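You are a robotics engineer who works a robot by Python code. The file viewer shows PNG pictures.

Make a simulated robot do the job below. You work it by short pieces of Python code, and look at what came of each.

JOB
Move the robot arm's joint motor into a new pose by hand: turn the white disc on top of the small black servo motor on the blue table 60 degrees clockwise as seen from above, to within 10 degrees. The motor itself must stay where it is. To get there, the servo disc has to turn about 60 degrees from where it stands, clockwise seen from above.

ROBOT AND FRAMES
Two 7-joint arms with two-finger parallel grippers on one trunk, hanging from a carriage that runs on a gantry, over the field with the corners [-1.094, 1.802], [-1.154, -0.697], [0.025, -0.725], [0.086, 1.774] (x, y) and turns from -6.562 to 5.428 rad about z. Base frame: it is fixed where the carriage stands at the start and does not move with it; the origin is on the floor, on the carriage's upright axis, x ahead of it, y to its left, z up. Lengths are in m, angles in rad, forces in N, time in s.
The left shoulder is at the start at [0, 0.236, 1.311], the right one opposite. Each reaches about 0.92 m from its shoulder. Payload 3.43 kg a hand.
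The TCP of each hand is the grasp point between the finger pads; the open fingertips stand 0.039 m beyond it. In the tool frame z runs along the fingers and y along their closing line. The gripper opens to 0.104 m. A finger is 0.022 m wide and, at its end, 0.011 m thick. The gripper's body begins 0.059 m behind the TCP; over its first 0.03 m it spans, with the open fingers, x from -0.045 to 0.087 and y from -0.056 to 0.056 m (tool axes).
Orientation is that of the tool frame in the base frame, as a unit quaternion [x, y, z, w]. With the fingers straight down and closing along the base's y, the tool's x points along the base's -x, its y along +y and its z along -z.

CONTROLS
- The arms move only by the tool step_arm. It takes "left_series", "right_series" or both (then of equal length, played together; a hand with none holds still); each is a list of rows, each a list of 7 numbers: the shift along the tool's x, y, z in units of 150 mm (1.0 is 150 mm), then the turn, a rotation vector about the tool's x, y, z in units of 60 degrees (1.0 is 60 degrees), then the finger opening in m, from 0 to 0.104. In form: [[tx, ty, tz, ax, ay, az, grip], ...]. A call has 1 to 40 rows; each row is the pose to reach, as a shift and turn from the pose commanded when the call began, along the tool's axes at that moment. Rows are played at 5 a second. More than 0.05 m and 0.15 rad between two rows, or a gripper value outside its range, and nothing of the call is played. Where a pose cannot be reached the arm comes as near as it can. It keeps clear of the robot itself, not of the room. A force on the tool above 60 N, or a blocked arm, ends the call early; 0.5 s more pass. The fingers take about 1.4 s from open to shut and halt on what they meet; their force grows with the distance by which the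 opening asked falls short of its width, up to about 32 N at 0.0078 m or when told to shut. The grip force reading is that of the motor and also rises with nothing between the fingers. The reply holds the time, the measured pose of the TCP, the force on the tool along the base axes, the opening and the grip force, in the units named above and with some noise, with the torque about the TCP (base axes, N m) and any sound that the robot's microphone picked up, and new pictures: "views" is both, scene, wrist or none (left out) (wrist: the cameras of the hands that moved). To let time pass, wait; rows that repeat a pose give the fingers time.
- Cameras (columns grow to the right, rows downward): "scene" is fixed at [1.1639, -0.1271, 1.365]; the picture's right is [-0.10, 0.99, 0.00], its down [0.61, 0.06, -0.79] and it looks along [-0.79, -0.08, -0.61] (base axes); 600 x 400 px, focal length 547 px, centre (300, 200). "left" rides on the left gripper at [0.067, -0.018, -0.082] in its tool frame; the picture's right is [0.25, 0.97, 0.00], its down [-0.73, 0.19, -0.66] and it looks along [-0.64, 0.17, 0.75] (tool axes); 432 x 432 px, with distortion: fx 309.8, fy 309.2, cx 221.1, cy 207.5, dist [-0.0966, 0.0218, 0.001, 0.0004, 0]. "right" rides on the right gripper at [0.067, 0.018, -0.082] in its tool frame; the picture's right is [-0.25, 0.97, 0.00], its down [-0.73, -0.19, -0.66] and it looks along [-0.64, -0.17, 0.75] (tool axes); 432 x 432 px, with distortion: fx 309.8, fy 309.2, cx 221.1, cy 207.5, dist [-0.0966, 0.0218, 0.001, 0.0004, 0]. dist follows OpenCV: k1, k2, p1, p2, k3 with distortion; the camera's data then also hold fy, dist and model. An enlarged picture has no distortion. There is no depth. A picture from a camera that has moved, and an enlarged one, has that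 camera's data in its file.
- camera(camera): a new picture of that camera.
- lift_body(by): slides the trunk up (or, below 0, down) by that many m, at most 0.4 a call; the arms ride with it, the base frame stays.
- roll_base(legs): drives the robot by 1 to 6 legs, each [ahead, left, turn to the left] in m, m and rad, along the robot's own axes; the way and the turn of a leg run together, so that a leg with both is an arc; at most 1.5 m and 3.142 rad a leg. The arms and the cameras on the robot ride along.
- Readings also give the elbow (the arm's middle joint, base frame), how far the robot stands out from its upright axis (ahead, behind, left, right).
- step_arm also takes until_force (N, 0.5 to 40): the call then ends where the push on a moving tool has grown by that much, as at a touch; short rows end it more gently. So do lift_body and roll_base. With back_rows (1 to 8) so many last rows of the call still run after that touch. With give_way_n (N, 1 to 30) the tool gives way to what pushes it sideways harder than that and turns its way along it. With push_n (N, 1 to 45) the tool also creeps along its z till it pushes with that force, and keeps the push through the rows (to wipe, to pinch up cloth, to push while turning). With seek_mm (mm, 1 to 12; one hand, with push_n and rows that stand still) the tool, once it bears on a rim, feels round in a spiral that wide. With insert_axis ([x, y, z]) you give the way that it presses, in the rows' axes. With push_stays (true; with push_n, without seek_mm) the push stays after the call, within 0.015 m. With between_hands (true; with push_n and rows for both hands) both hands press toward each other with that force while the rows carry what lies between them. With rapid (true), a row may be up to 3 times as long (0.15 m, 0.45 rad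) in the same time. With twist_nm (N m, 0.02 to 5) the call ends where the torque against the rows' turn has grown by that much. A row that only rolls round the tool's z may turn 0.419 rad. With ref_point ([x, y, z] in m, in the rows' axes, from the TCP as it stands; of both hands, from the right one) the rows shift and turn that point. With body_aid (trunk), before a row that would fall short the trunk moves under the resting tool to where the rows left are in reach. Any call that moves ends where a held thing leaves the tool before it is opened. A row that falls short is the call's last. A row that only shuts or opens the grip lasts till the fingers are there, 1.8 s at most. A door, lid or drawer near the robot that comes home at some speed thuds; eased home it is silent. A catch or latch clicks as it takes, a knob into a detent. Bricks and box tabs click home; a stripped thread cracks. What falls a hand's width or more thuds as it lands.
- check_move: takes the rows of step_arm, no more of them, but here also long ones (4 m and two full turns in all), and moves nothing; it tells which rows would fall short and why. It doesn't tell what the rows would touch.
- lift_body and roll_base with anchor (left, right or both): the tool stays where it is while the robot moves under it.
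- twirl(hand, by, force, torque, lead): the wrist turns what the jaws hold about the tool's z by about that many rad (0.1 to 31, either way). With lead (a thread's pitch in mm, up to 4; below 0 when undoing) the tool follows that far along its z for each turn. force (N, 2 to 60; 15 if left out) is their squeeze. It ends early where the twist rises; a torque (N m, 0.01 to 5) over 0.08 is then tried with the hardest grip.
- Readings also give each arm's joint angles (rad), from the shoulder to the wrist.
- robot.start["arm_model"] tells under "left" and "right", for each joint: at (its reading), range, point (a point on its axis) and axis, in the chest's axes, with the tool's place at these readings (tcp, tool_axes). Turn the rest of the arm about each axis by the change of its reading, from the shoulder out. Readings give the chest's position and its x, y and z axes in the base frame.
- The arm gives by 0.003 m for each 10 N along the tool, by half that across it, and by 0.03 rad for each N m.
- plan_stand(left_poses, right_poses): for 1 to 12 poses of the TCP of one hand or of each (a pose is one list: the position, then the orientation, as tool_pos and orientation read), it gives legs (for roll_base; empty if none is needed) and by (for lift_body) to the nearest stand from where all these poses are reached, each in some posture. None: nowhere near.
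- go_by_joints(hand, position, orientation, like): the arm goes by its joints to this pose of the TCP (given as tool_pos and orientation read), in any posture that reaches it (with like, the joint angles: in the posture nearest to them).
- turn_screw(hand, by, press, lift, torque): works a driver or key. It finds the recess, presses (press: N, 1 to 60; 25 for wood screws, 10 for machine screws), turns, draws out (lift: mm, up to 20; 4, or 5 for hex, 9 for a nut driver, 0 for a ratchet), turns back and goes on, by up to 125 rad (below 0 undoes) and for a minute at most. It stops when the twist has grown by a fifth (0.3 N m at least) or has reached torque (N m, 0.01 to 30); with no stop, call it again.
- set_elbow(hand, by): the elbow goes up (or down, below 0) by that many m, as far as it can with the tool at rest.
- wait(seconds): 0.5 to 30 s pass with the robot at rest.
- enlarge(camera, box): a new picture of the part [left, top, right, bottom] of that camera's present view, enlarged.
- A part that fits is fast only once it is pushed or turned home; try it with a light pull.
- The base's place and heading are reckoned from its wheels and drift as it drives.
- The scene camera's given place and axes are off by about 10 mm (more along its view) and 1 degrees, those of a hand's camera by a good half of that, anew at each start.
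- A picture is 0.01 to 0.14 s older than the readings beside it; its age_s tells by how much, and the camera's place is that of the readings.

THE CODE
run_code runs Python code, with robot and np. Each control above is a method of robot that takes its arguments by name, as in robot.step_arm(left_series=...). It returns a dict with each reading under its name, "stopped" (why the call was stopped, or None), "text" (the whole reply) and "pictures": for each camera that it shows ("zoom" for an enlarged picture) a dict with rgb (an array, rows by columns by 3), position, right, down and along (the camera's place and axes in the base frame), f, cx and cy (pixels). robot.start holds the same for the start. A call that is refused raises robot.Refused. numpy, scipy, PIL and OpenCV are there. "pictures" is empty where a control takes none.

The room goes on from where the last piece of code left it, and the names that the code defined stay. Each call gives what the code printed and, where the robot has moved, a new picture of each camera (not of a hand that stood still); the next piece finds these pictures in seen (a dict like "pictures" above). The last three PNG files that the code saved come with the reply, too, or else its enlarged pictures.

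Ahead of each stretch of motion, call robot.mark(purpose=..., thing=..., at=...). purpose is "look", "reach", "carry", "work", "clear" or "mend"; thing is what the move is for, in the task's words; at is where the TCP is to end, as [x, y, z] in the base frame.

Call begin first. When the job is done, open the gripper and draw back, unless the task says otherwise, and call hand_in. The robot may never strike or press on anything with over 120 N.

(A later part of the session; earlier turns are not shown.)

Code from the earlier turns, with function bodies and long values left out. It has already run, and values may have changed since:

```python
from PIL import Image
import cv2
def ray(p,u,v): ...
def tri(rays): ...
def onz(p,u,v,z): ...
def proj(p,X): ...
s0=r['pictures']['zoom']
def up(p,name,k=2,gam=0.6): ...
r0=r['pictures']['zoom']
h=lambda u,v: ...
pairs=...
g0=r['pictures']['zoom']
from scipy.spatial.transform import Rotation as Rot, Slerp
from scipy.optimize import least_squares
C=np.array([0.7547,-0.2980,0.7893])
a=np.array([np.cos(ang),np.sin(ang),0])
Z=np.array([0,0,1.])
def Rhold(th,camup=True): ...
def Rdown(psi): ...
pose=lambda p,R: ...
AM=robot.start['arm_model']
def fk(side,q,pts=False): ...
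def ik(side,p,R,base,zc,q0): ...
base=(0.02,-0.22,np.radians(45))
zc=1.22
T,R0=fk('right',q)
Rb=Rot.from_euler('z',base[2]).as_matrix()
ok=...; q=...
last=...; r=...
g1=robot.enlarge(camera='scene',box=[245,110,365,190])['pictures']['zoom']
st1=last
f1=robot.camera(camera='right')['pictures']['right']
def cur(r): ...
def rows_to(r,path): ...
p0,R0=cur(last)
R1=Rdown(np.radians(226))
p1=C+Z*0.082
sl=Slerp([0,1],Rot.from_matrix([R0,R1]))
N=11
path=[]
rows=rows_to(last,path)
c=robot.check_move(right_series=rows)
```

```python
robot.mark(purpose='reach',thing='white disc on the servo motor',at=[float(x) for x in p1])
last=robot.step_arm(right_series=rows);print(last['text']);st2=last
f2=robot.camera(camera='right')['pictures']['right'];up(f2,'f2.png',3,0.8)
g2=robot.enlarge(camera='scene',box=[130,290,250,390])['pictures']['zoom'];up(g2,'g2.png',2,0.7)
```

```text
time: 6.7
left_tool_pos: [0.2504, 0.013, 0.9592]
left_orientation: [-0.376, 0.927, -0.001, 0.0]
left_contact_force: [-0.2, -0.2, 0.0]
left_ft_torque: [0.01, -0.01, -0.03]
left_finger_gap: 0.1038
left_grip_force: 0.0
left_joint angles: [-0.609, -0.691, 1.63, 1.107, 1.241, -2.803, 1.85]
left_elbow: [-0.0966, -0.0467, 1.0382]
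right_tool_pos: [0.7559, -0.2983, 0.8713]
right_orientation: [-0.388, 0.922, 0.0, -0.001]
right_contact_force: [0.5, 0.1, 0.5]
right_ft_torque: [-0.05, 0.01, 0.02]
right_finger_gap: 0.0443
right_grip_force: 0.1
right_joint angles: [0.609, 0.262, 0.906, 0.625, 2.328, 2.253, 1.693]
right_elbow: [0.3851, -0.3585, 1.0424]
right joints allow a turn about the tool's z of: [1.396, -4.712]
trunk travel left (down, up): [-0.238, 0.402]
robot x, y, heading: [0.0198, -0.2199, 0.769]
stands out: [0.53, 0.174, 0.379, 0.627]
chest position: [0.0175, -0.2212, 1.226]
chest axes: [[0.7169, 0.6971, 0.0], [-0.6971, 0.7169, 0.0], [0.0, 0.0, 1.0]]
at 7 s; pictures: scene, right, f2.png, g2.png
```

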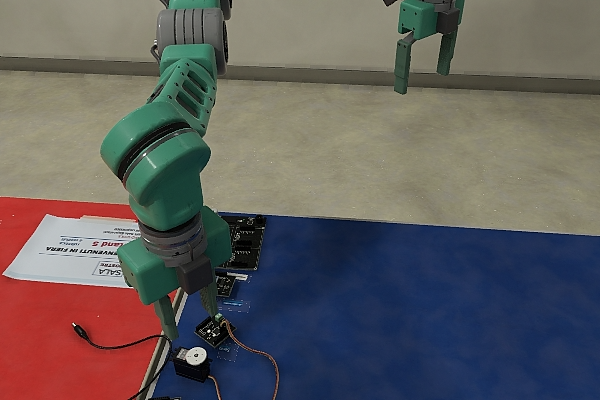

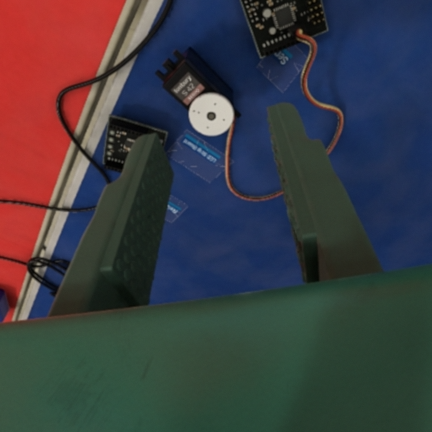

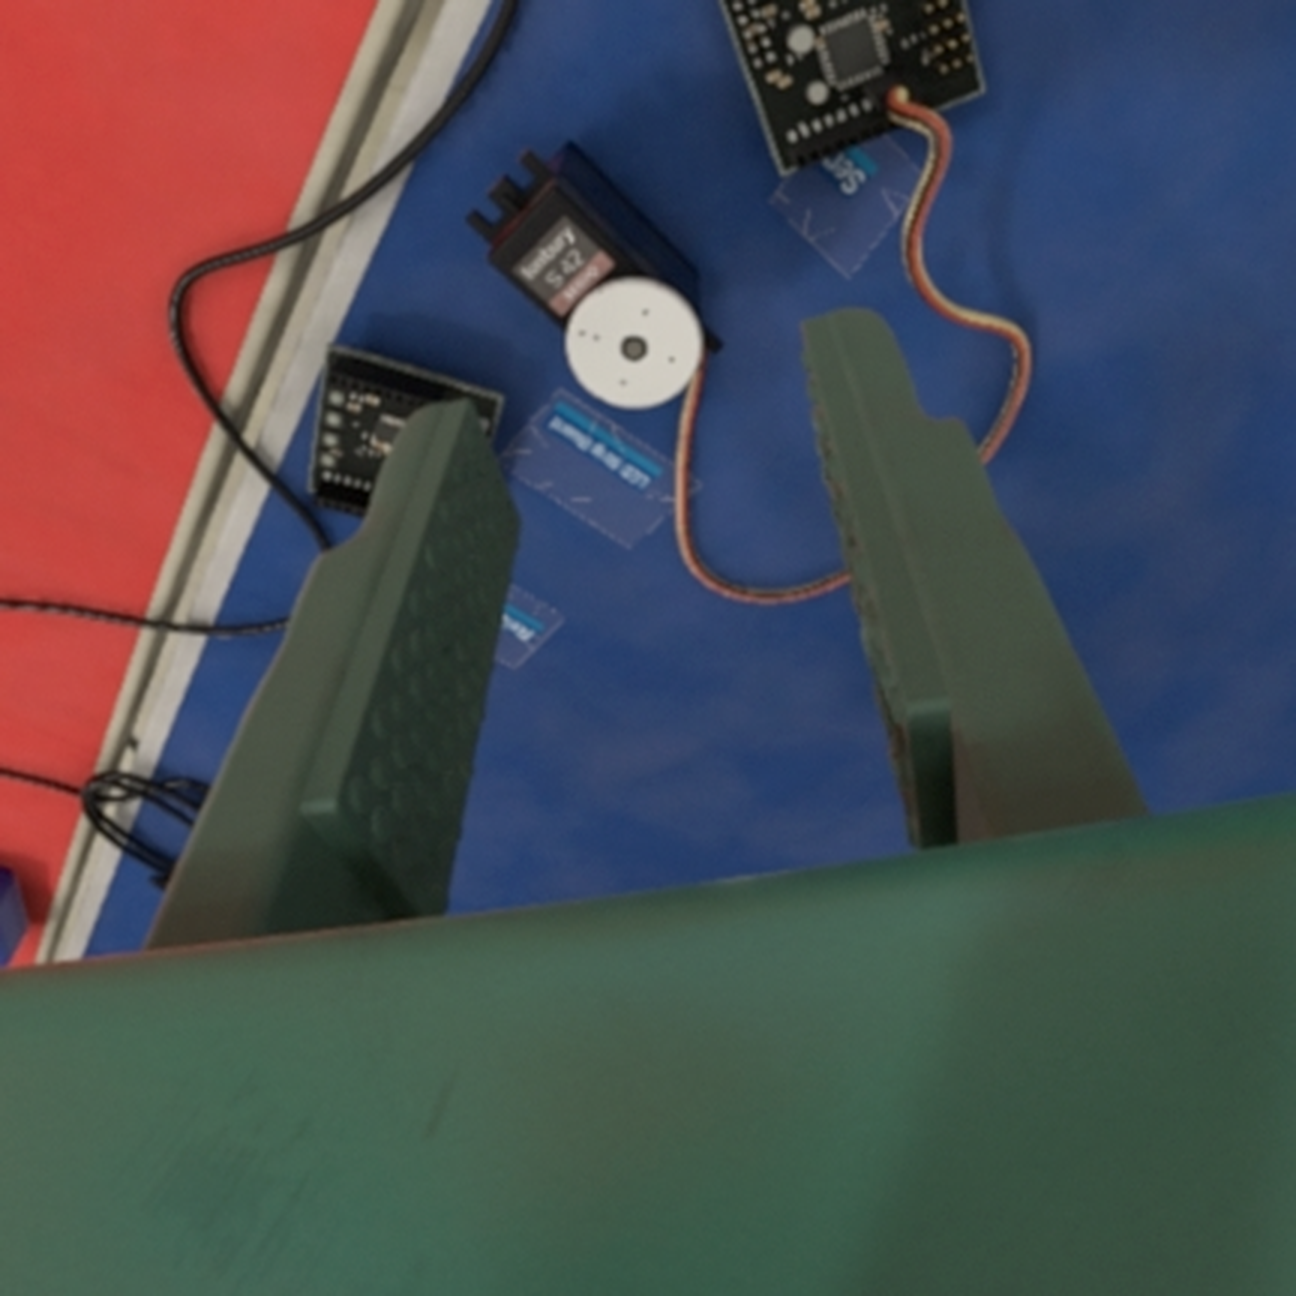

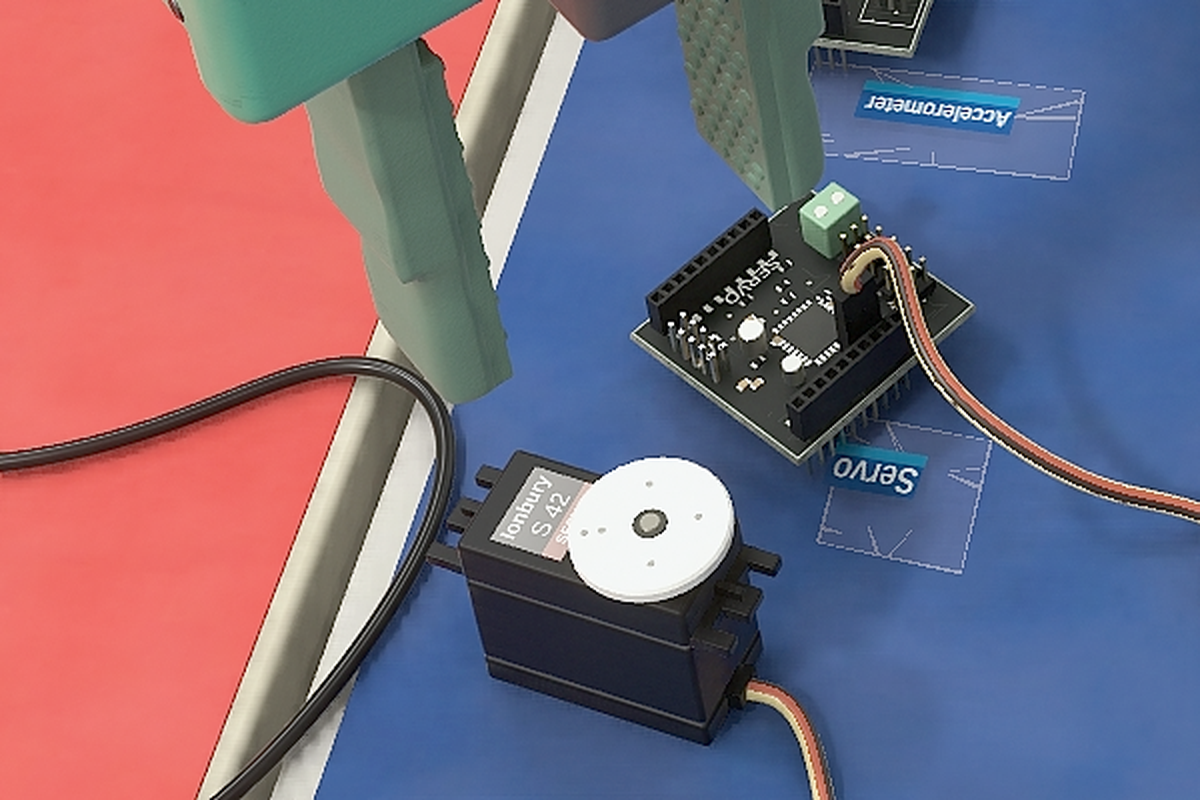

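```python
h2=robot.enlarge(camera='right',box=[150,40,250,140])['pictures']['zoom'];up(h2,'h2.png',3,0.6)
k2=robot.enlarge(camera='right',box=[130,60,300,230])['pictures']['zoom']
def overlay(p,st,name,k=3,gam=0.6,zt=0.039,extra=[]):
    a_=(255*(p['rgb']/255.)**gam).astype(np.uint8)
    im=np.array(Image.fromarray(a_).resize((a_.shape[1]*k,a_.shape[0]*k),Image.LANCZOS))
    T,R=cur(st);g=st['right_finger_gap']/2
    pts=[T+R@np.array([sx*0.011,sy*g,zt]) for sx in(1,-1) for sy in(-1,1)]+list(extra)
    for X in pts:
        u=proj(p,X)*k+(k-1)/2;print(name,u);cv2.circle(im,(int(round(u[0])),int(round(u[1]))),3,(255,255,0),-1)
    Image.fromarray(im).save(name)
overlay(k2,st2,'k2.png')
g2b=robot.enlarge(camera='scene',box=[145,295,235,355])['pictures']['zoom']
overlay(g2b,st2,'g2b.png',2,0.7)
T,R=cur(st1)
for sx in(1,-1):
  for sy in(-1,1): X=T+R@np.array([sx*0.011,sy*0.0519,0.039]);print(proj(g1,X),proj(f1,X)*3+1)
```

```text
k2.png [255.4165 598.2736]
k2.png [1004.9265  416.345 ]
k2.png [382.5515 897.4454]
k2.png [1064.4578  749.2481]
g2b.png [373.0486 576.3908]
g2b.png [795.0909 329.1311]
g2b.png [497.4501 732.4644]
g2b.png [923.7798 474.9924]
[161.5512 342.441 ] [303.5692 450.0203]
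[431.1278 221.6801] [1011.0044  278.8996]
[207.1622 377.2815] [367.7506 562.2598]
[478.385  252.4182] [1015.2844  421.0318]
at 7 s; pictures: h2.png, k2.png, g2b.png
```

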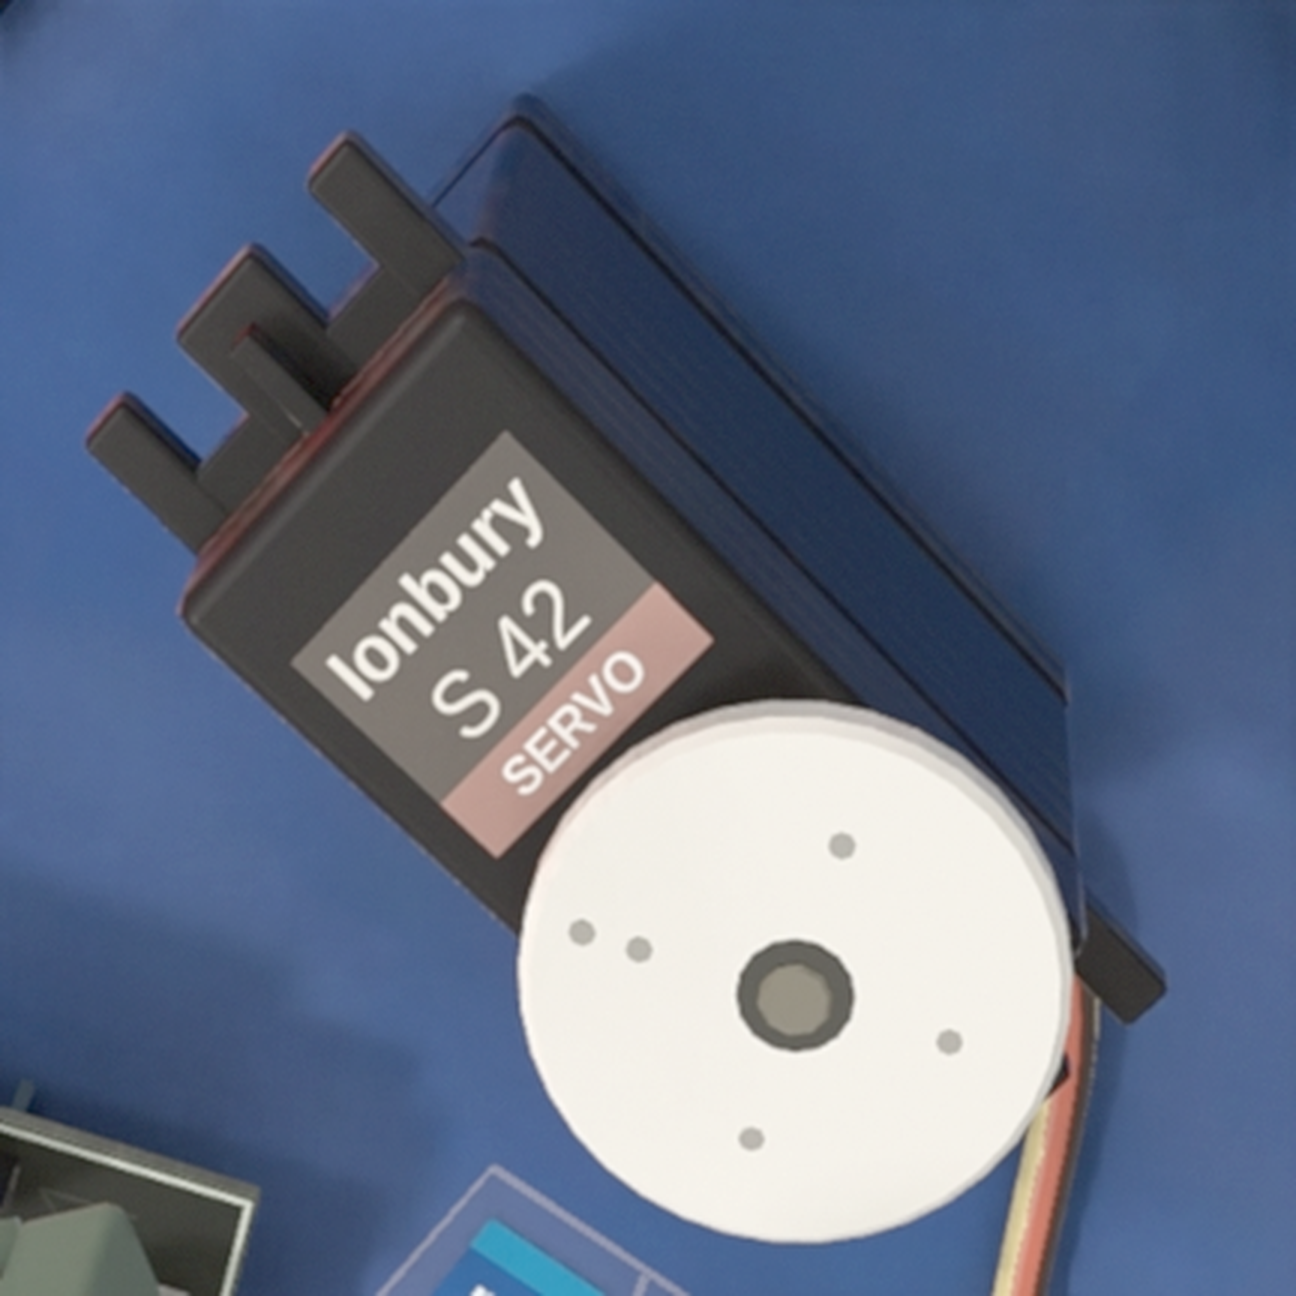

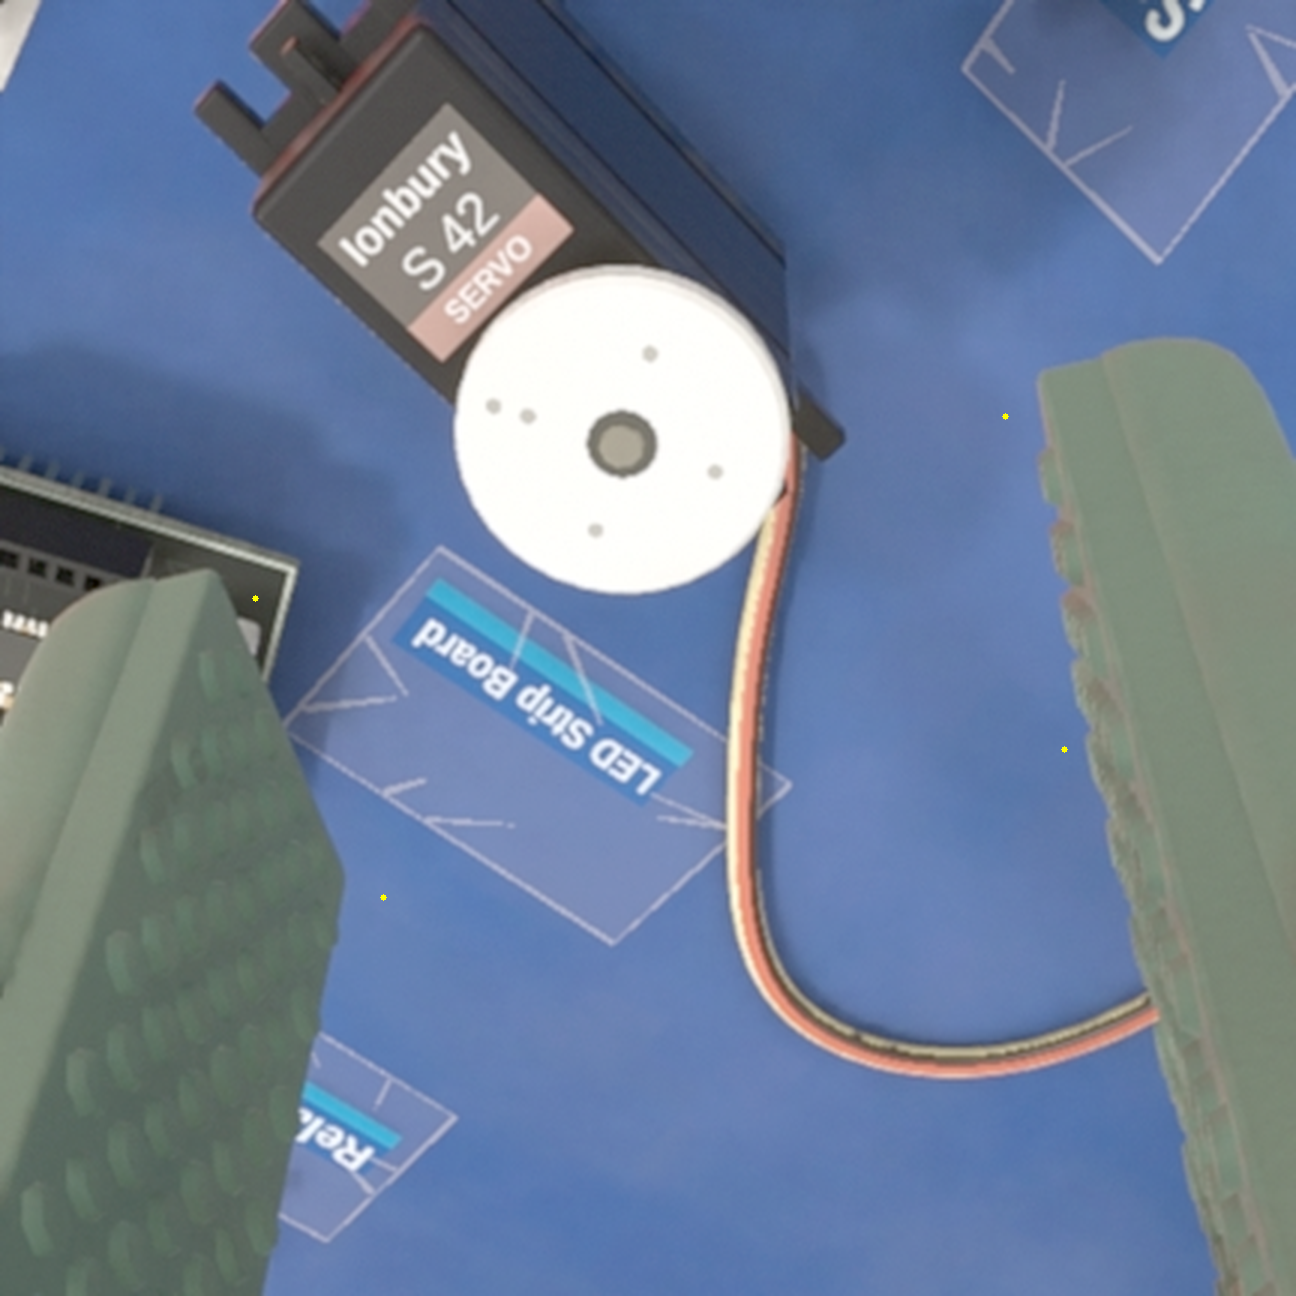

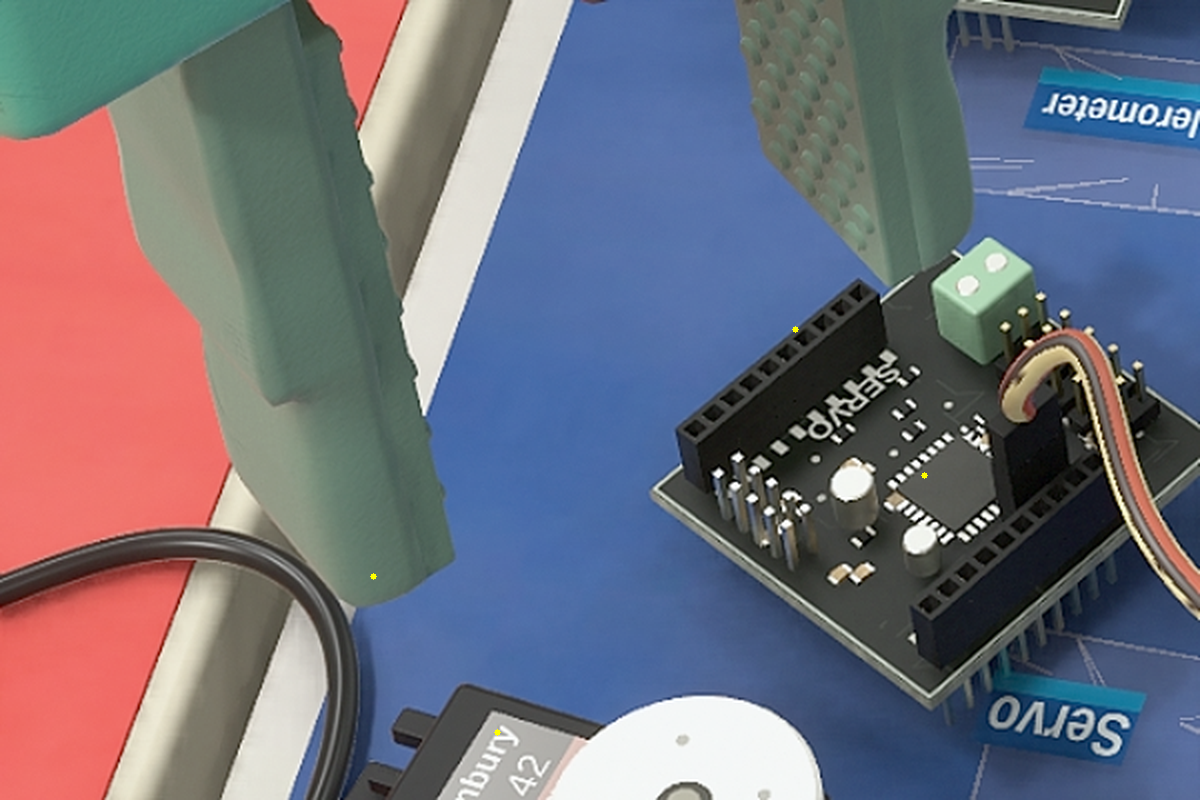

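```python
st0=robot.start
r_all=robot.start['pictures']['right']
obs=[] # (pic, scale, cam, state, key, uv, sigma px in scaled picture)
def add(p,k,cam,st,d,sig):
    for key,uv in d.items(): obs.append((p,k,cam,st,key,np.array(uv,float),sig))
add(k2,3,'h',st2,{(1,-1):(215,568),(-1,-1):(346,876),(1,1):(1038,372),'t1':(962,68),'t2':(1158,263)},4)
add(g2b,2,'s',st2,{(-1,-1):(456,562),(-1,1):(888,290),(1,1):(762,150)},4)
add(g1,1,'s',st1,{(-1,-1):(178,345),(1,1):(404,184),(-1,1):(450,214)},3)
add(g0,2,'s',st0,{(-1,-1):(167,236),(1,-1):(178,222),(-1,1):(391,241)},4)
add(r_all,3,'h',st0,{(1,-1):(301,413),(-1,-1):(361,520),(1,1):(1008,242),(-1,1):(1012,380)},3)
add(h2,3,'h',st2,{'ptr':(581,932),'h1':(638,949),'h2':(842,845),'h3':(949,1042),'h4':(751,1138),'l1':(505,430),'l2':(290,662),'l3':(497,858),'l4':(714,638)},2)
add(s0,2,'s',st0,{**{k:pairs[k][0] for k in('ptr','h1','h2','h3','h4')},'l1':(410,194),'l2':(329,325),'l3':(453,365),'t1':(921,330),'t2':(1184,387)},1.5)
add(r0,2,'h',st0,{**{k:pairs[k][1] for k in('ptr','h1','h2','h3','h4')},'l1':(290,507),'l2':(277,600),'l3':(411,602),'l4':(427,508)},2)
add(f2,3,'h',st2,{'b1':(781,175),'b2':(985,92)},3)
add(g2,2,'s',st2,{'b1':(797,461),'b2':(975,305)},3)
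names=['ptr','h1','h2','h3','h4','l1','l2','l3','l4','t1','t2','b1','b2']
X0=np.array([tri([ray(o[0],*((o[5]-(o[1]-1)/2)/o[1])) for o in obs if o[4]==nm])[0] for nm in names])
def model(x,p,cam,st):
    T,R=cur(st);q=dict(p)
    D=np.eye(3);dt=np.zeros(3)
    if st is not st0:
        D=Rot.from_euler('z',x[14]).as_matrix();b=np.array([0.02,-0.22,0]);dt=b-D@b+np.array([x[12],x[13],0])
    if cam=='s':
        E=Rot.from_rotvec(x[3:6]).as_matrix();q['position']=p['position']+x[0:3]
    else:
        E=D@R@Rot.from_rotvec(x[9:12]).as_matrix()@R.T;q['position']=D@(p['position']+R@x[6:9])+dt
    for k_ in('right','down','along'):q[k_]=E@p[k_]
    return q,D@T+dt,D@R
def tipz(x,g): return 0.039+x[18]-x[15]*(0.1038-g)/2
def res(x):
    X=dict(zip(names,x[19:].reshape(-1,3)));out=[]
    for p,k,cam,st,key,uv,sig in obs:
        q,T,R=model(x,p,cam,st)
        if isinstance(key,tuple):
            g=st['right_finger_gap'];W=T+R@np.array([key[0]*(0.011+x[17]),key[1]*(g/2+x[16]),tipz(x,g)])
        else: W=X[key]
        out+=list((proj(q,W)*k+(k-1)/2-uv)/sig)
    out+=list(x[0:3]/0.01)+list(x[3:6]/0.015)+list(x[6:9]/0.005)+list(x[9:12]/0.01)+list(x[12:14]/0.006)+[x[14]/0.015,x[15]/0.5,x[16]/0.001,x[17]/0.0005,x[18]/0.0007]
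    for nm in('ptr','h2','h3','h4'):out.append((X[nm][2]-X['h1'][2])/0.0001)
    for nm in('l2','l3','l4'):out.append((X[nm][2]-X['l1'][2])/0.0001)
    out.append((X['t1'][2]-X['t2'][2])/0.0002)
    return np.array(out)
def solve(st):
    s=least_squares(res,np.r_[np.zeros(19),X0.ravel()],x_scale=0.01);x=s.x
    print('cost',s.cost,len(s.fun),'\nscene',x[:6],'\nhand',x[6:12],'\ndrift',x[12:15],'\nfinger',x[15:19])
    X=dict(zip(names,x[19:].reshape(-1,3)));Cc=np.mean([X[k] for k in('h1','h2','h3','h4')],0)
    _,T,R=model(x,h2,'h',st)
    print('disc',Cc,'label z',X['l1'][2],'table',X['t1'][2]);ct=R.T@(Cc-T)
    print('disc in tool',ct,'tip z now',tipz(x,st['right_finger_gap']),'at 24mm',tipz(x,0.024))
    return x,X,Cc,ct
x,X,Cc,ct=solve(st2)
q,_,_=model(x,h2,'h',st2);t3=lambda u,v:((u-1)/3,(v-1)/3)
print([np.linalg.norm(onz(q,*t3(*uv),Cc[2])-Cc) for uv in((519,970),(805,1243),(1075,985))])
d=X['ptr']-X['h3'];print('pointer',np.degrees(np.arctan2(d[1],d[0])));d=X['l3']-X['l2']+X['l4']-X['l1'];print('body',np.degrees(np.arctan2(d[1],d[0])))
```

```text
cost 15.266942037410665 127 
scene [ 0.0102  0.0073  0.0004 -0.012  -0.0071 -0.0133] 
hand [-0.0036 -0.0012 -0.0048  0.0012 -0.0052 -0.0088] 
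drift [0.0003 0.0004 0.0013] 
finger [ 0.3256  0.0008 -0.0002  0.0001]
disc [ 0.7678 -0.2943  0.7905] label z 0.7845664918693763 table 0.7489393365559103
disc in tool [-0.01   -0.0065  0.0808] tip z now 0.029411547563743975 at 24mm 0.026107040675005484
[np.float64(0.012857228073740906), np.float64(0.012747427388864935), np.float64(0.0130657747947094)]
pointer -75.81576244141468
body 75.65046688662107
at 7 s; pictures: none, as the robot has not moved
```

```python
p0,R0=cur(last);d=np.array([ct[0],ct[1],ct[2]-tipz(x,0.032)-0.008])
rows=[];N=5
for i in range(1,N+1):
    t=i/N;s=3*t*t-2*t**3;sx=min(1,s*1.25)
    rows.append([float(d[0]*sx/0.15),float(d[1]*sx/0.15),float(d[2]*s/0.15),0,0,0,0.032])
robot.mark(purpose='reach',thing='white disc on the servo motor',at=[float(v) for v in p0+R0@d])
last=robot.step_arm(right_series=rows);print(last['text']);st3=last
k3=robot.enlarge(camera='right',box=[140,70,290,220])['pictures']['zoom'];up(k3,'k3.png',3,0.65)
g3=robot.enlarge(camera='scene',box=[148,322,244,386])['pictures']['zoom'];up(g3,'g3.png',2,0.65)
def predict(p,k,cam,st):
    q,T,R=model(x,p,cam,st);g=st['right_finger_gap']
    for key in((1,-1),(-1,-1),(1,1),(-1,1)):
        print(key,(proj(q,T+R@np.array([key[0]*(0.011+x[17]),key[1]*(g/2+x[16]),tipz(x,g)]))*k+(k-1)/2).round(0),end=' ')
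    for nm in names[:9]:print(nm,(proj(q,X[nm])*k+(k-1)/2).round(0),end=' ')
    print()
predict(k3,3,'h',st3);predict(g3,2,'s',st3)
```

```text
time: 8.2
left_tool_pos: [0.2505, 0.013, 0.9592]
left_orientation: [-0.376, 0.927, -0.001, 0.0]
left_contact_force: [0.2, -0.1, -0.1]
left_ft_torque: [0.02, 0.0, 0.01]
left_finger_gap: 0.1038
left_grip_force: 0.1
left_joint angles: [-0.609, -0.691, 1.63, 1.107, 1.241, -2.803, 1.85]
left_elbow: [-0.0966, -0.0467, 1.0382]
right_tool_pos: [0.7653, -0.2962, 0.8265]
right_orientation: [-0.388, 0.922, 0.0, -0.001]
right_contact_force: [-0.9, -1.0, -0.2]
right_ft_torque: [0.01, 0.01, 0.04]
right_finger_gap: 0.0318
right_grip_force: 0.0
right_joint angles: [0.609, 0.332, 0.756, 0.611, 2.423, 2.101, 1.787]
right_elbow: [0.394, -0.3552, 1.0338]
right joints allow a turn about the tool's z of: [1.222, -4.887]
trunk travel left (down, up): [-0.238, 0.402]
robot x, y, heading: [0.0198, -0.2199, 0.769]
stands out: [0.542, 0.174, 0.379, 0.633]
chest position: [0.0176, -0.2212, 1.226]
chest axes: [[0.7169, 0.6971, 0.0001], [-0.6971, 0.7169, 0.0], [-0.0001, 0.0, 1.0]]
(1, -1) [284. 511.] (-1, -1) [426. 881.] (1, 1) [989. 345.] (-1, 1) [1063.  748.] ptr [479. 531.] h1 [531. 545.] h2 [718. 455.] h3 [811. 626.] h4 [631. 708.] l1 [410.  77.] l2 [215. 286.] l3 [402. 459.] l4 [601. 266.] 
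(1, -1) [391. 371.] (-1, -1) [505. 510.] (1, 1) [677. 190.] (-1, 1) [793. 323.] ptr [500. 432.] h1 [527. 428.] h2 [602. 356.] h3 [679. 407.] h4 [604. 480.] l1 [424. 329.] l2 [353. 442.] l3 [463. 477.] l4 [534. 361.]
at 8 s; pictures: scene, right, k3.png, g3.png
```

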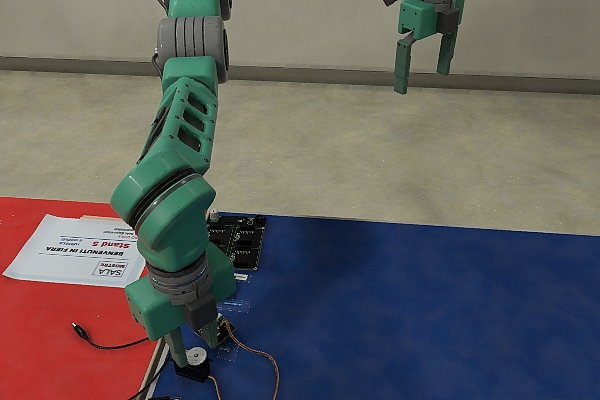

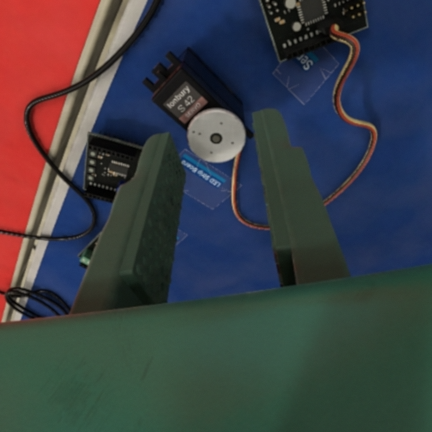

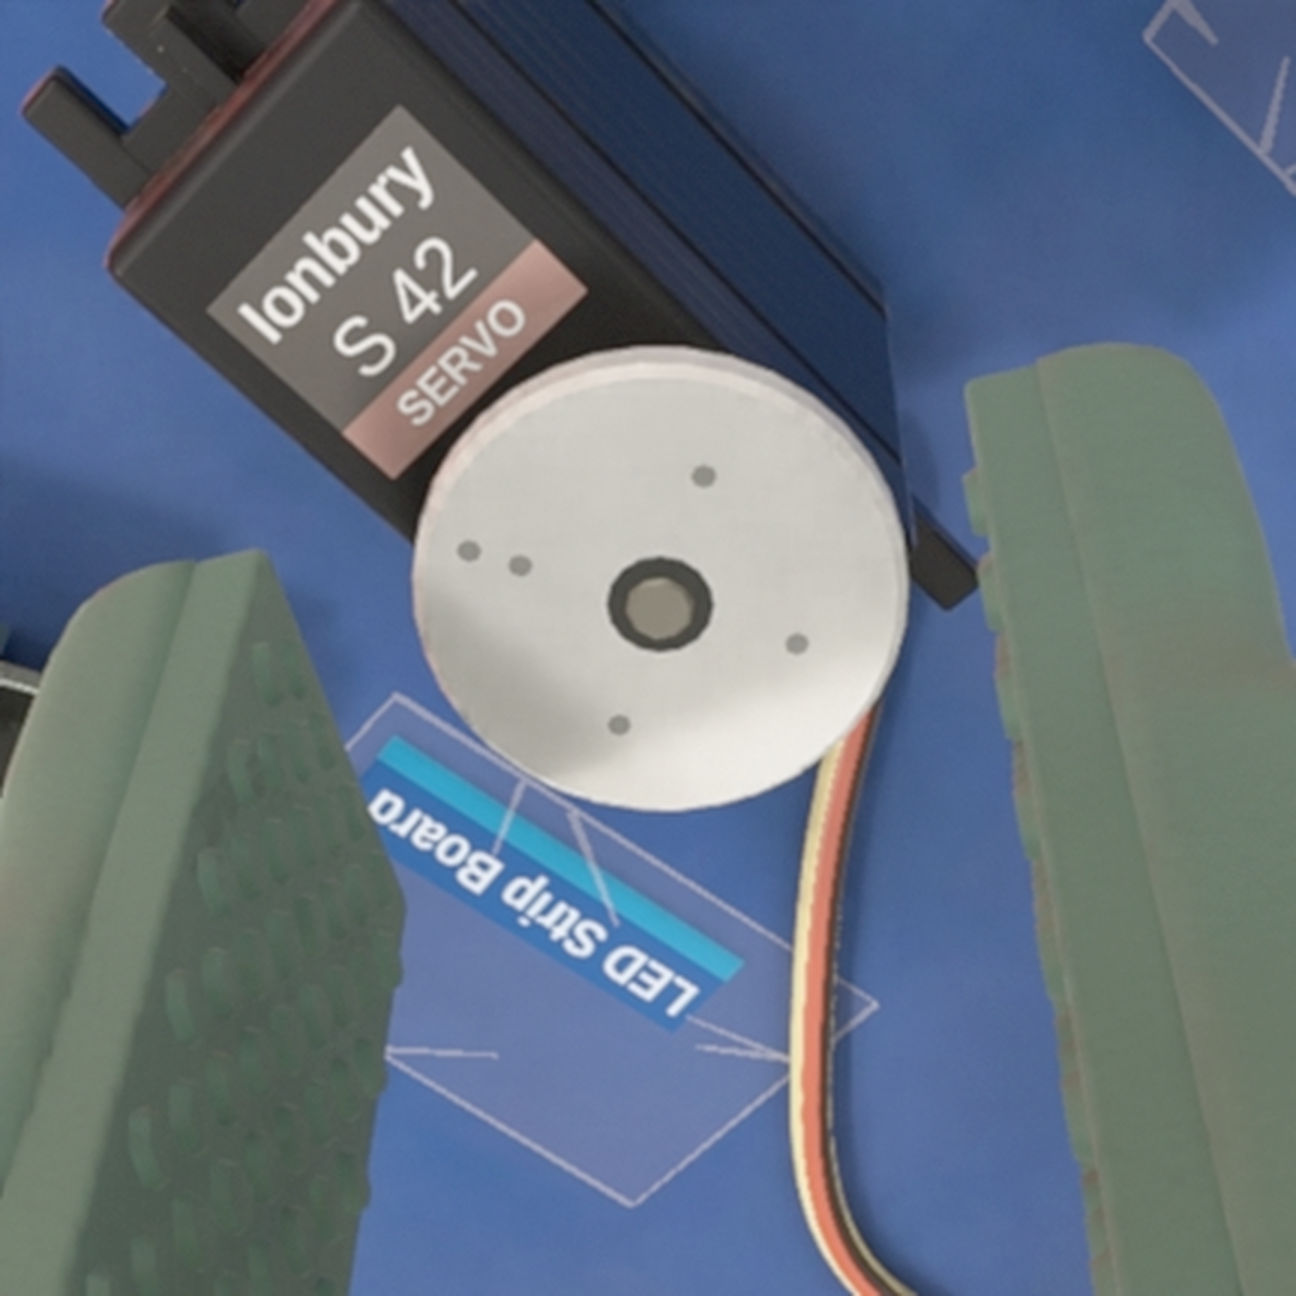

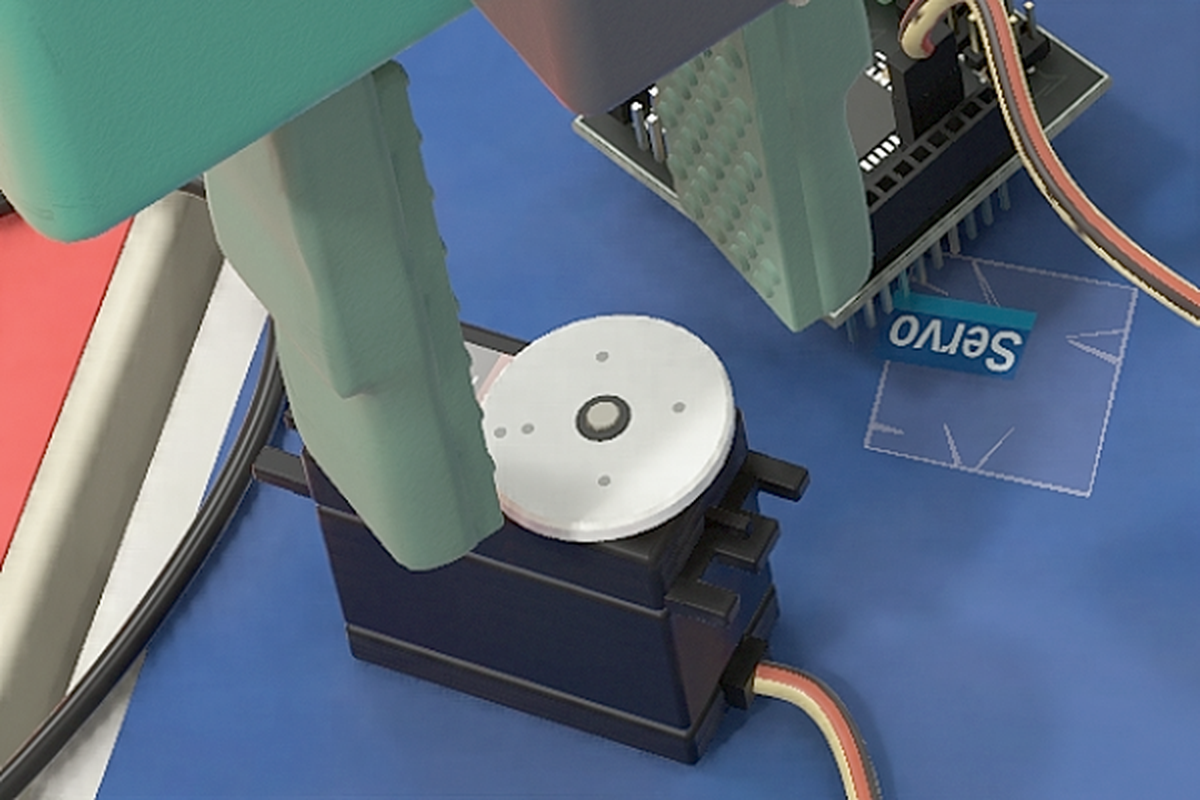

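```python
rr=robot.camera(camera='right');print(rr.keys());f3=rr['pictures']['right']
def camR(p): return np.column_stack([p['right'],p['down'],p['along']])
for p,st in((r_all,st0),(r0,st0),(f1,st1),(f2,st2),(h2,st2),(k2,st2),(k3,st3),(f3,st3)):
    T,R=cur(st);print(p['position'],R.T@(p['position']-T),R.T@p['along'],R.T@p['right'],p['f'],p['cx'],p['cy'])
k3b=robot.enlarge(camera='right',box=[130,60,300,230])['pictures']['zoom'];up(k3b,'k3b.png',3,0.65)
print(k3b['position'],k3b['f'],k3b['cx'],k3b['cy'])
predict(k3b,3,'h',st3)
```

```text
dict_keys(['stopped', 'text', 'taken', 'pictures'])
[ 0.3022 -0.2839  1.1123] [ 0.0656  0.0183 -0.0815] [-0.6352 -0.1644  0.7547] [-0.2517  0.9678 -0.001 ] 309.8 221.1 207.5
[ 0.3022 -0.2839  1.1123] [ 0.0656  0.0183 -0.0815] [-0.6352 -0.1644  0.7547] [-0.2517  0.9678 -0.001 ] 2910.9 -271.4 -353.9
[ 0.4328 -0.2147  1.0229] [ 0.0652  0.0183 -0.0821] [-0.6337 -0.1643  0.7559] [-0.2515  0.9679 -0.0006] 309.8 221.1 207.5
[ 0.6957 -0.3324  0.954 ] [ 0.0666  0.0193 -0.0826] [-0.6331 -0.1665  0.7559] [-0.2515  0.9679  0.0025] 309.8 221.1 207.5
[ 0.6957 -0.3324  0.954 ] [ 0.0666  0.0193 -0.0826] [-0.6331 -0.1665  0.7559] [-0.2515  0.9679  0.0025] 1265.0 305.5 709.8
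[ 0.6957 -0.3324  0.954 ] [ 0.0666  0.0193 -0.0826] [-0.6331 -0.1665  0.7559] [-0.2515  0.9679  0.0025] 763.1 231.7 375.9
[ 0.7079 -0.3301  0.907 ] [ 0.0645  0.0174 -0.0804] [-0.635  -0.1658  0.7545] [-0.2501  0.9682  0.0022] 867.8 233.8 396.6
[ 0.7079 -0.3301  0.907 ] [ 0.0645  0.0174 -0.0804] [-0.635  -0.1658  0.7545] [-0.2501  0.9682  0.0022] 309.8 221.1 207.5
[ 0.7079 -0.3301  0.907 ] 763.1 231.7 375.9
(1, -1) [328. 531.] (-1, -1) [453. 857.] (1, 1) [949. 385.] (-1, 1) [1013.  739.] ptr [500. 548.] h1 [546. 561.] h2 [710. 481.] h3 [792. 632.] h4 [634. 704.] l1 [439. 149.] l2 [268. 333.] l3 [432. 485.] l4 [607. 315.]
at 8 s; pictures: k3b.png
```

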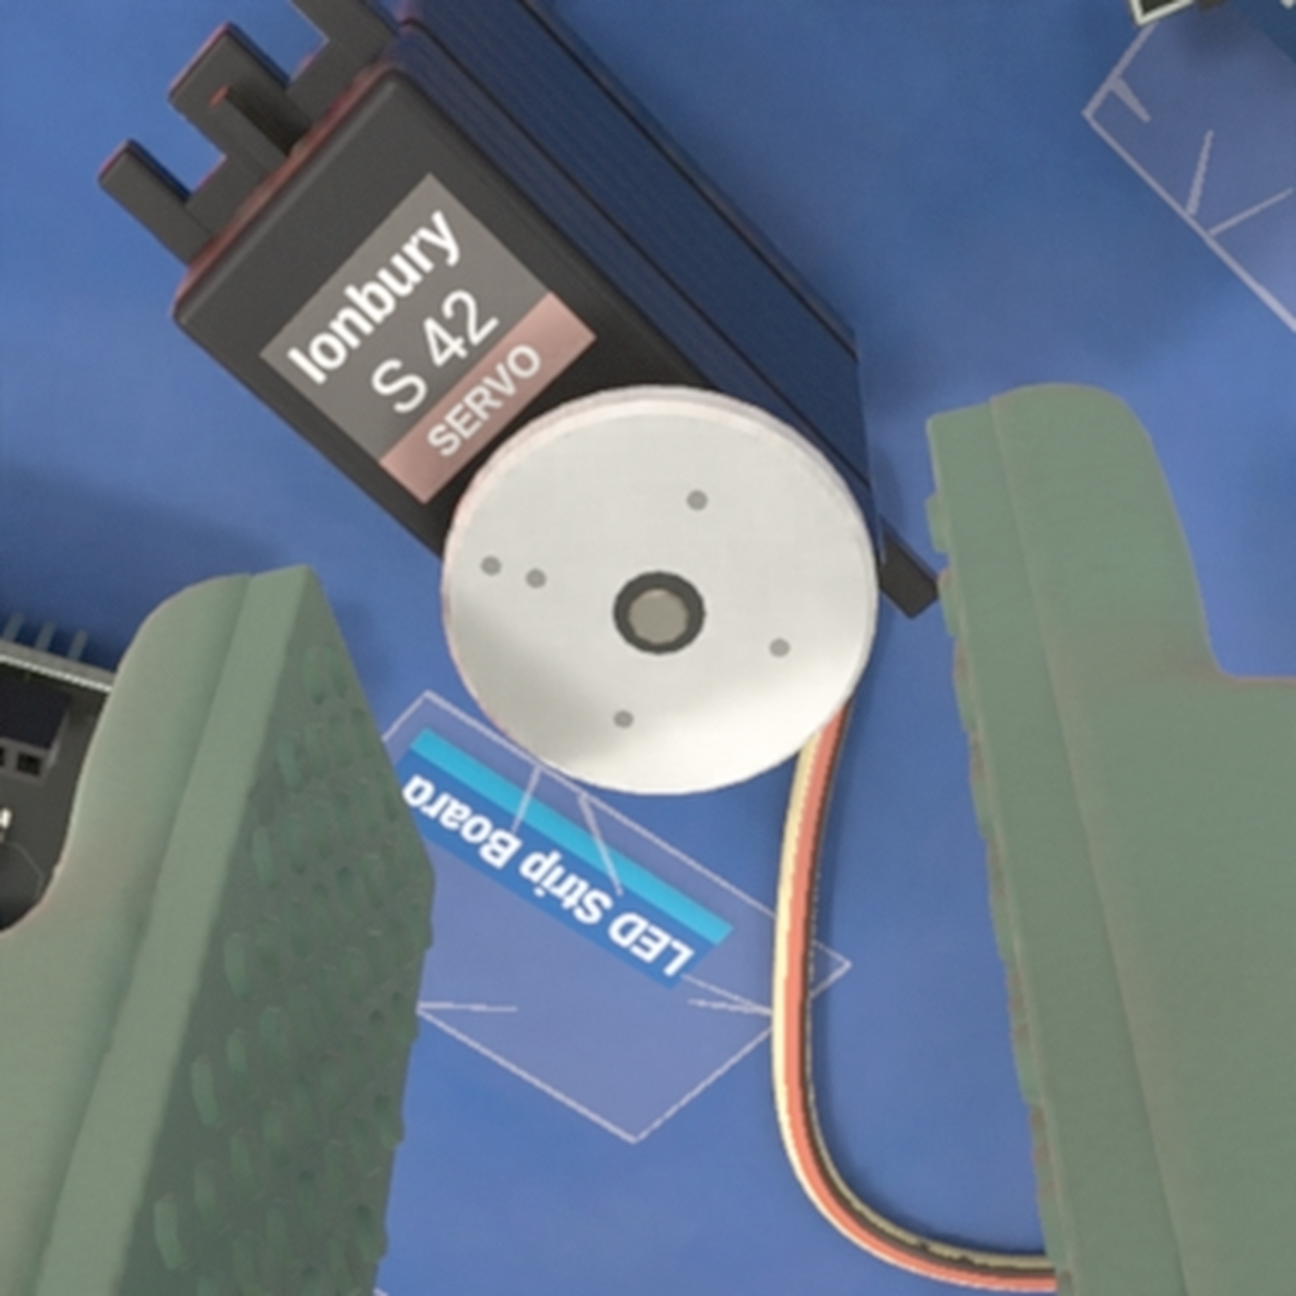

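```python
add(k3,3,'h',st3,{(1,-1):(263,547),(-1,-1):(407,908),(1,1):(965,380),'ptr':(469,550),'h1':(520,565),'h2':(703,476),'h3':(796,643),'h4':(619,724),'l1':(400,104),'l2':(206,309),'l3':(393,480),'l4':(588,290),'t1':(1143,35)},2)
add(g3,2,'s',st3,{(-1,-1):(504,524),(-1,1):(794,333),(1,1):(679,200)},3)
states=[st0,st1,st2,st3]
Mp=np.array([0.066,0.0183,-0.0818]);MR=Rot.from_matrix(cur(st0)[1].T@camR(r_all)).as_matrix()
NX=19+3*len(names)
def model(x,p,cam,st):
    T,R=cur(st);q=dict(p)
    i=[j for j,s_ in enumerate(states) if s_ is st]
    if i: e=x[NX+6*i[0]:NX+6*i[0]+6];T=T+e[:3];R=Rot.from_rotvec(e[3:]).as_matrix()@R
    if st is not st0:
        D=Rot.from_euler('z',x[14]).as_matrix();b=np.array([0.02,-0.22,0]);T=D@(T-b)+b+np.array([x[12],x[13],0]);R=D@R
    if cam=='s':
        E=Rot.from_rotvec(x[3:6]).as_matrix()@camR(p);q['position']=p['position']+x[0:3]
    else:
        E=R@Rot.from_rotvec(x[9:12]).as_matrix()@MR;q['position']=T+R@(Mp+x[6:9])
    q['right'],q['down'],q['along']=E.T
    return q,T,R
def res(x):
    X=dict(zip(names,x[19:NX].reshape(-1,3)));out=[];cache={}
    for p,k,cam,st,key,uv,sig in obs:
        if id(p) not in cache: cache[id(p)]=model(x,p,cam,st)
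        q,T,R=cache[id(p)]
        if isinstance(key,tuple):
            g=st['right_finger_gap'];W=T+R@np.array([key[0]*(0.011+x[17]),key[1]*(g/2+x[16]),tipz(x,g)])
        else: W=X[key]
        out+=list((proj(q,W)*k+(k-1)/2-uv)/sig)
    out+=list(x[0:3]/0.01)+list(x[3:6]/0.015)+list(x[6:9]/0.005)+list(x[9:12]/0.01)+list(x[12:14]/0.006)+[x[14]/0.015,x[15]/0.5,x[16]/0.001,x[17]/0.0005,x[18]/0.0007]
    for nm in('ptr','h2','h3','h4'):out.append((X[nm][2]-X['h1'][2])/0.0001)
    for nm in('l2','l3','l4'):out.append((X[nm][2]-X['l1'][2])/0.0001)
    out.append((X['t1'][2]-X['t2'][2])/0.0002)
    out+=list((x[NX:].reshape(-1,6)/np.array([.0008]*3+[.002]*3)).ravel())
    return np.array(out)
def solve(st):
    s=least_squares(res,np.r_[np.zeros(19),X0.ravel(),np.zeros(6*len(states))],x_scale=0.01);x=s.x
    print('cost',s.cost,len(s.fun),'\nscene',x[:6],'\nhand',x[6:12],'\ndrift',x[12:15],'\nfinger',x[15:19],'\n',x[NX:].reshape(-1,6))
    X=dict(zip(names,x[19:NX].reshape(-1,3)));Cc=np.mean([X[k] for k in('h1','h2','h3','h4')],0)
    _,T,R=model(x,h2,'h',st)
    print('disc',Cc,'label z',X['l1'][2],'table',X['t1'][2]);ct=R.T@(Cc-T)
    print('disc in tool',ct,'tip z now',tipz(x,st['right_finger_gap']),'at 24mm',tipz(x,0.024))
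    return x,X,Cc,ct
x,X,Cc,ct=solve(st3)
d=X['ptr']-X['h3'];A0=np.degrees(np.arctan2(d[1],d[0]));d=X['l3']-X['l2']+X['l4']-X['l1'];B0=np.degrees(np.arctan2(d[1],d[0]));print(A0,B0)
```

```text
cost 14.058595759182634 183 
scene [ 0.0044  0.0036  0.0011 -0.0092 -0.0099 -0.0153] 
hand [-0.0036 -0.0006 -0.0054  0.0028 -0.0036 -0.0071] 
drift [-0.0022 -0.0017  0.0035] 
finger [ 0.3653  0.0009 -0.0003  0.0001] 
 [[ 0.      0.      0.0001  0.0001 -0.0001  0.    ]
 [-0.      0.0002  0.      0.0001  0.0001 -0.    ]
 [-0.0005 -0.0002  0.0002  0.0001  0.0006  0.0003]
 [ 0.0005  0.     -0.0004 -0.0002 -0.0005  0.0002]]
disc [ 0.765  -0.295   0.7921] label z 0.7862281954156372 table 0.7505423346645178
disc in tool [-0.001  -0.0006  0.034 ] tip z now 0.025962301112092294 at 24mm 0.024537786080196217
-75.84307754657502 75.54284315878864
at 8 s; pictures: none, as the robot has not moved
```

```python
p0,R0=cur(last);d=np.array([ct[0],ct[1],0.0134])
rows=[[float(d[0]/0.15),float(d[1]/0.15),float(d[2]*s/0.15),0,0,0,0.032] for s in(0.35,0.7,0.92,1.0)]
robot.mark(purpose='reach',thing='white disc on the servo motor',at=[float(v) for v in p0+R0@d])
def show(r): print('\n'.join(l for l in r['text'].split('\n') if not l.startswith(('left','chest','stands','trunk','robot x'))),'\n')
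last=robot.step_arm(right_series=rows,until_force=4);show(last)
k4a=robot.enlarge(camera='right',box=[130,60,300,230])['pictures']['zoom'];up(k4a,'k4a.png',3,0.65)
if last['stopped'] is None:
    last=robot.step_arm(right_series=[[0,0,0,0,0,0,0.016]]);show(last)
st4=last
k4=robot.enlarge(camera='right',box=[130,60,300,230])['pictures']['zoom'];up(k4,'k4.png',3,0.65)
g4=robot.enlarge(camera='scene',box=[148,322,244,386])['pictures']['zoom'];up(g4,'g4.png',2,0.65)
```

```text
time: 9.3
right_tool_pos: [0.7684, -0.2951, 0.8134]
right_orientation: [-0.388, 0.922, 0.0, -0.001]
right_contact_force: [0.2, -0.2, 1.0]
right_ft_torque: [-0.01, -0.02, -0.01]
right_finger_gap: 0.0318
right_grip_force: 0.1
right_joint angles: [0.609, 0.346, 0.719, 0.606, 2.445, 2.059, 1.81]
right_elbow: [0.3923, -0.3557, 1.0288]
right joints allow a turn about the tool's z of: [1.222, -4.887] 

time: 10.9
right_tool_pos: [0.7685, -0.2953, 0.8132]
right_orientation: [-0.388, 0.922, 0.0, -0.001]
right_contact_force: [-0.1, 0.8, -0.1]
right_mean force: [0.13, 0.1, -0.18]
right_ft_torque: [0.03, 0.0, -0.02]
right_finger_gap: 0.0253
right_grip_force: 31.3
right_joint angles: [0.609, 0.346, 0.719, 0.606, 2.447, 2.059, 1.81]
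right_elbow: [0.3942, -0.3581, 1.0283]
right joints allow a turn about the tool's z of: [1.222, -4.887]
at 11 s; pictures: scene, right, k4a.png, k4.png, g4.png
```

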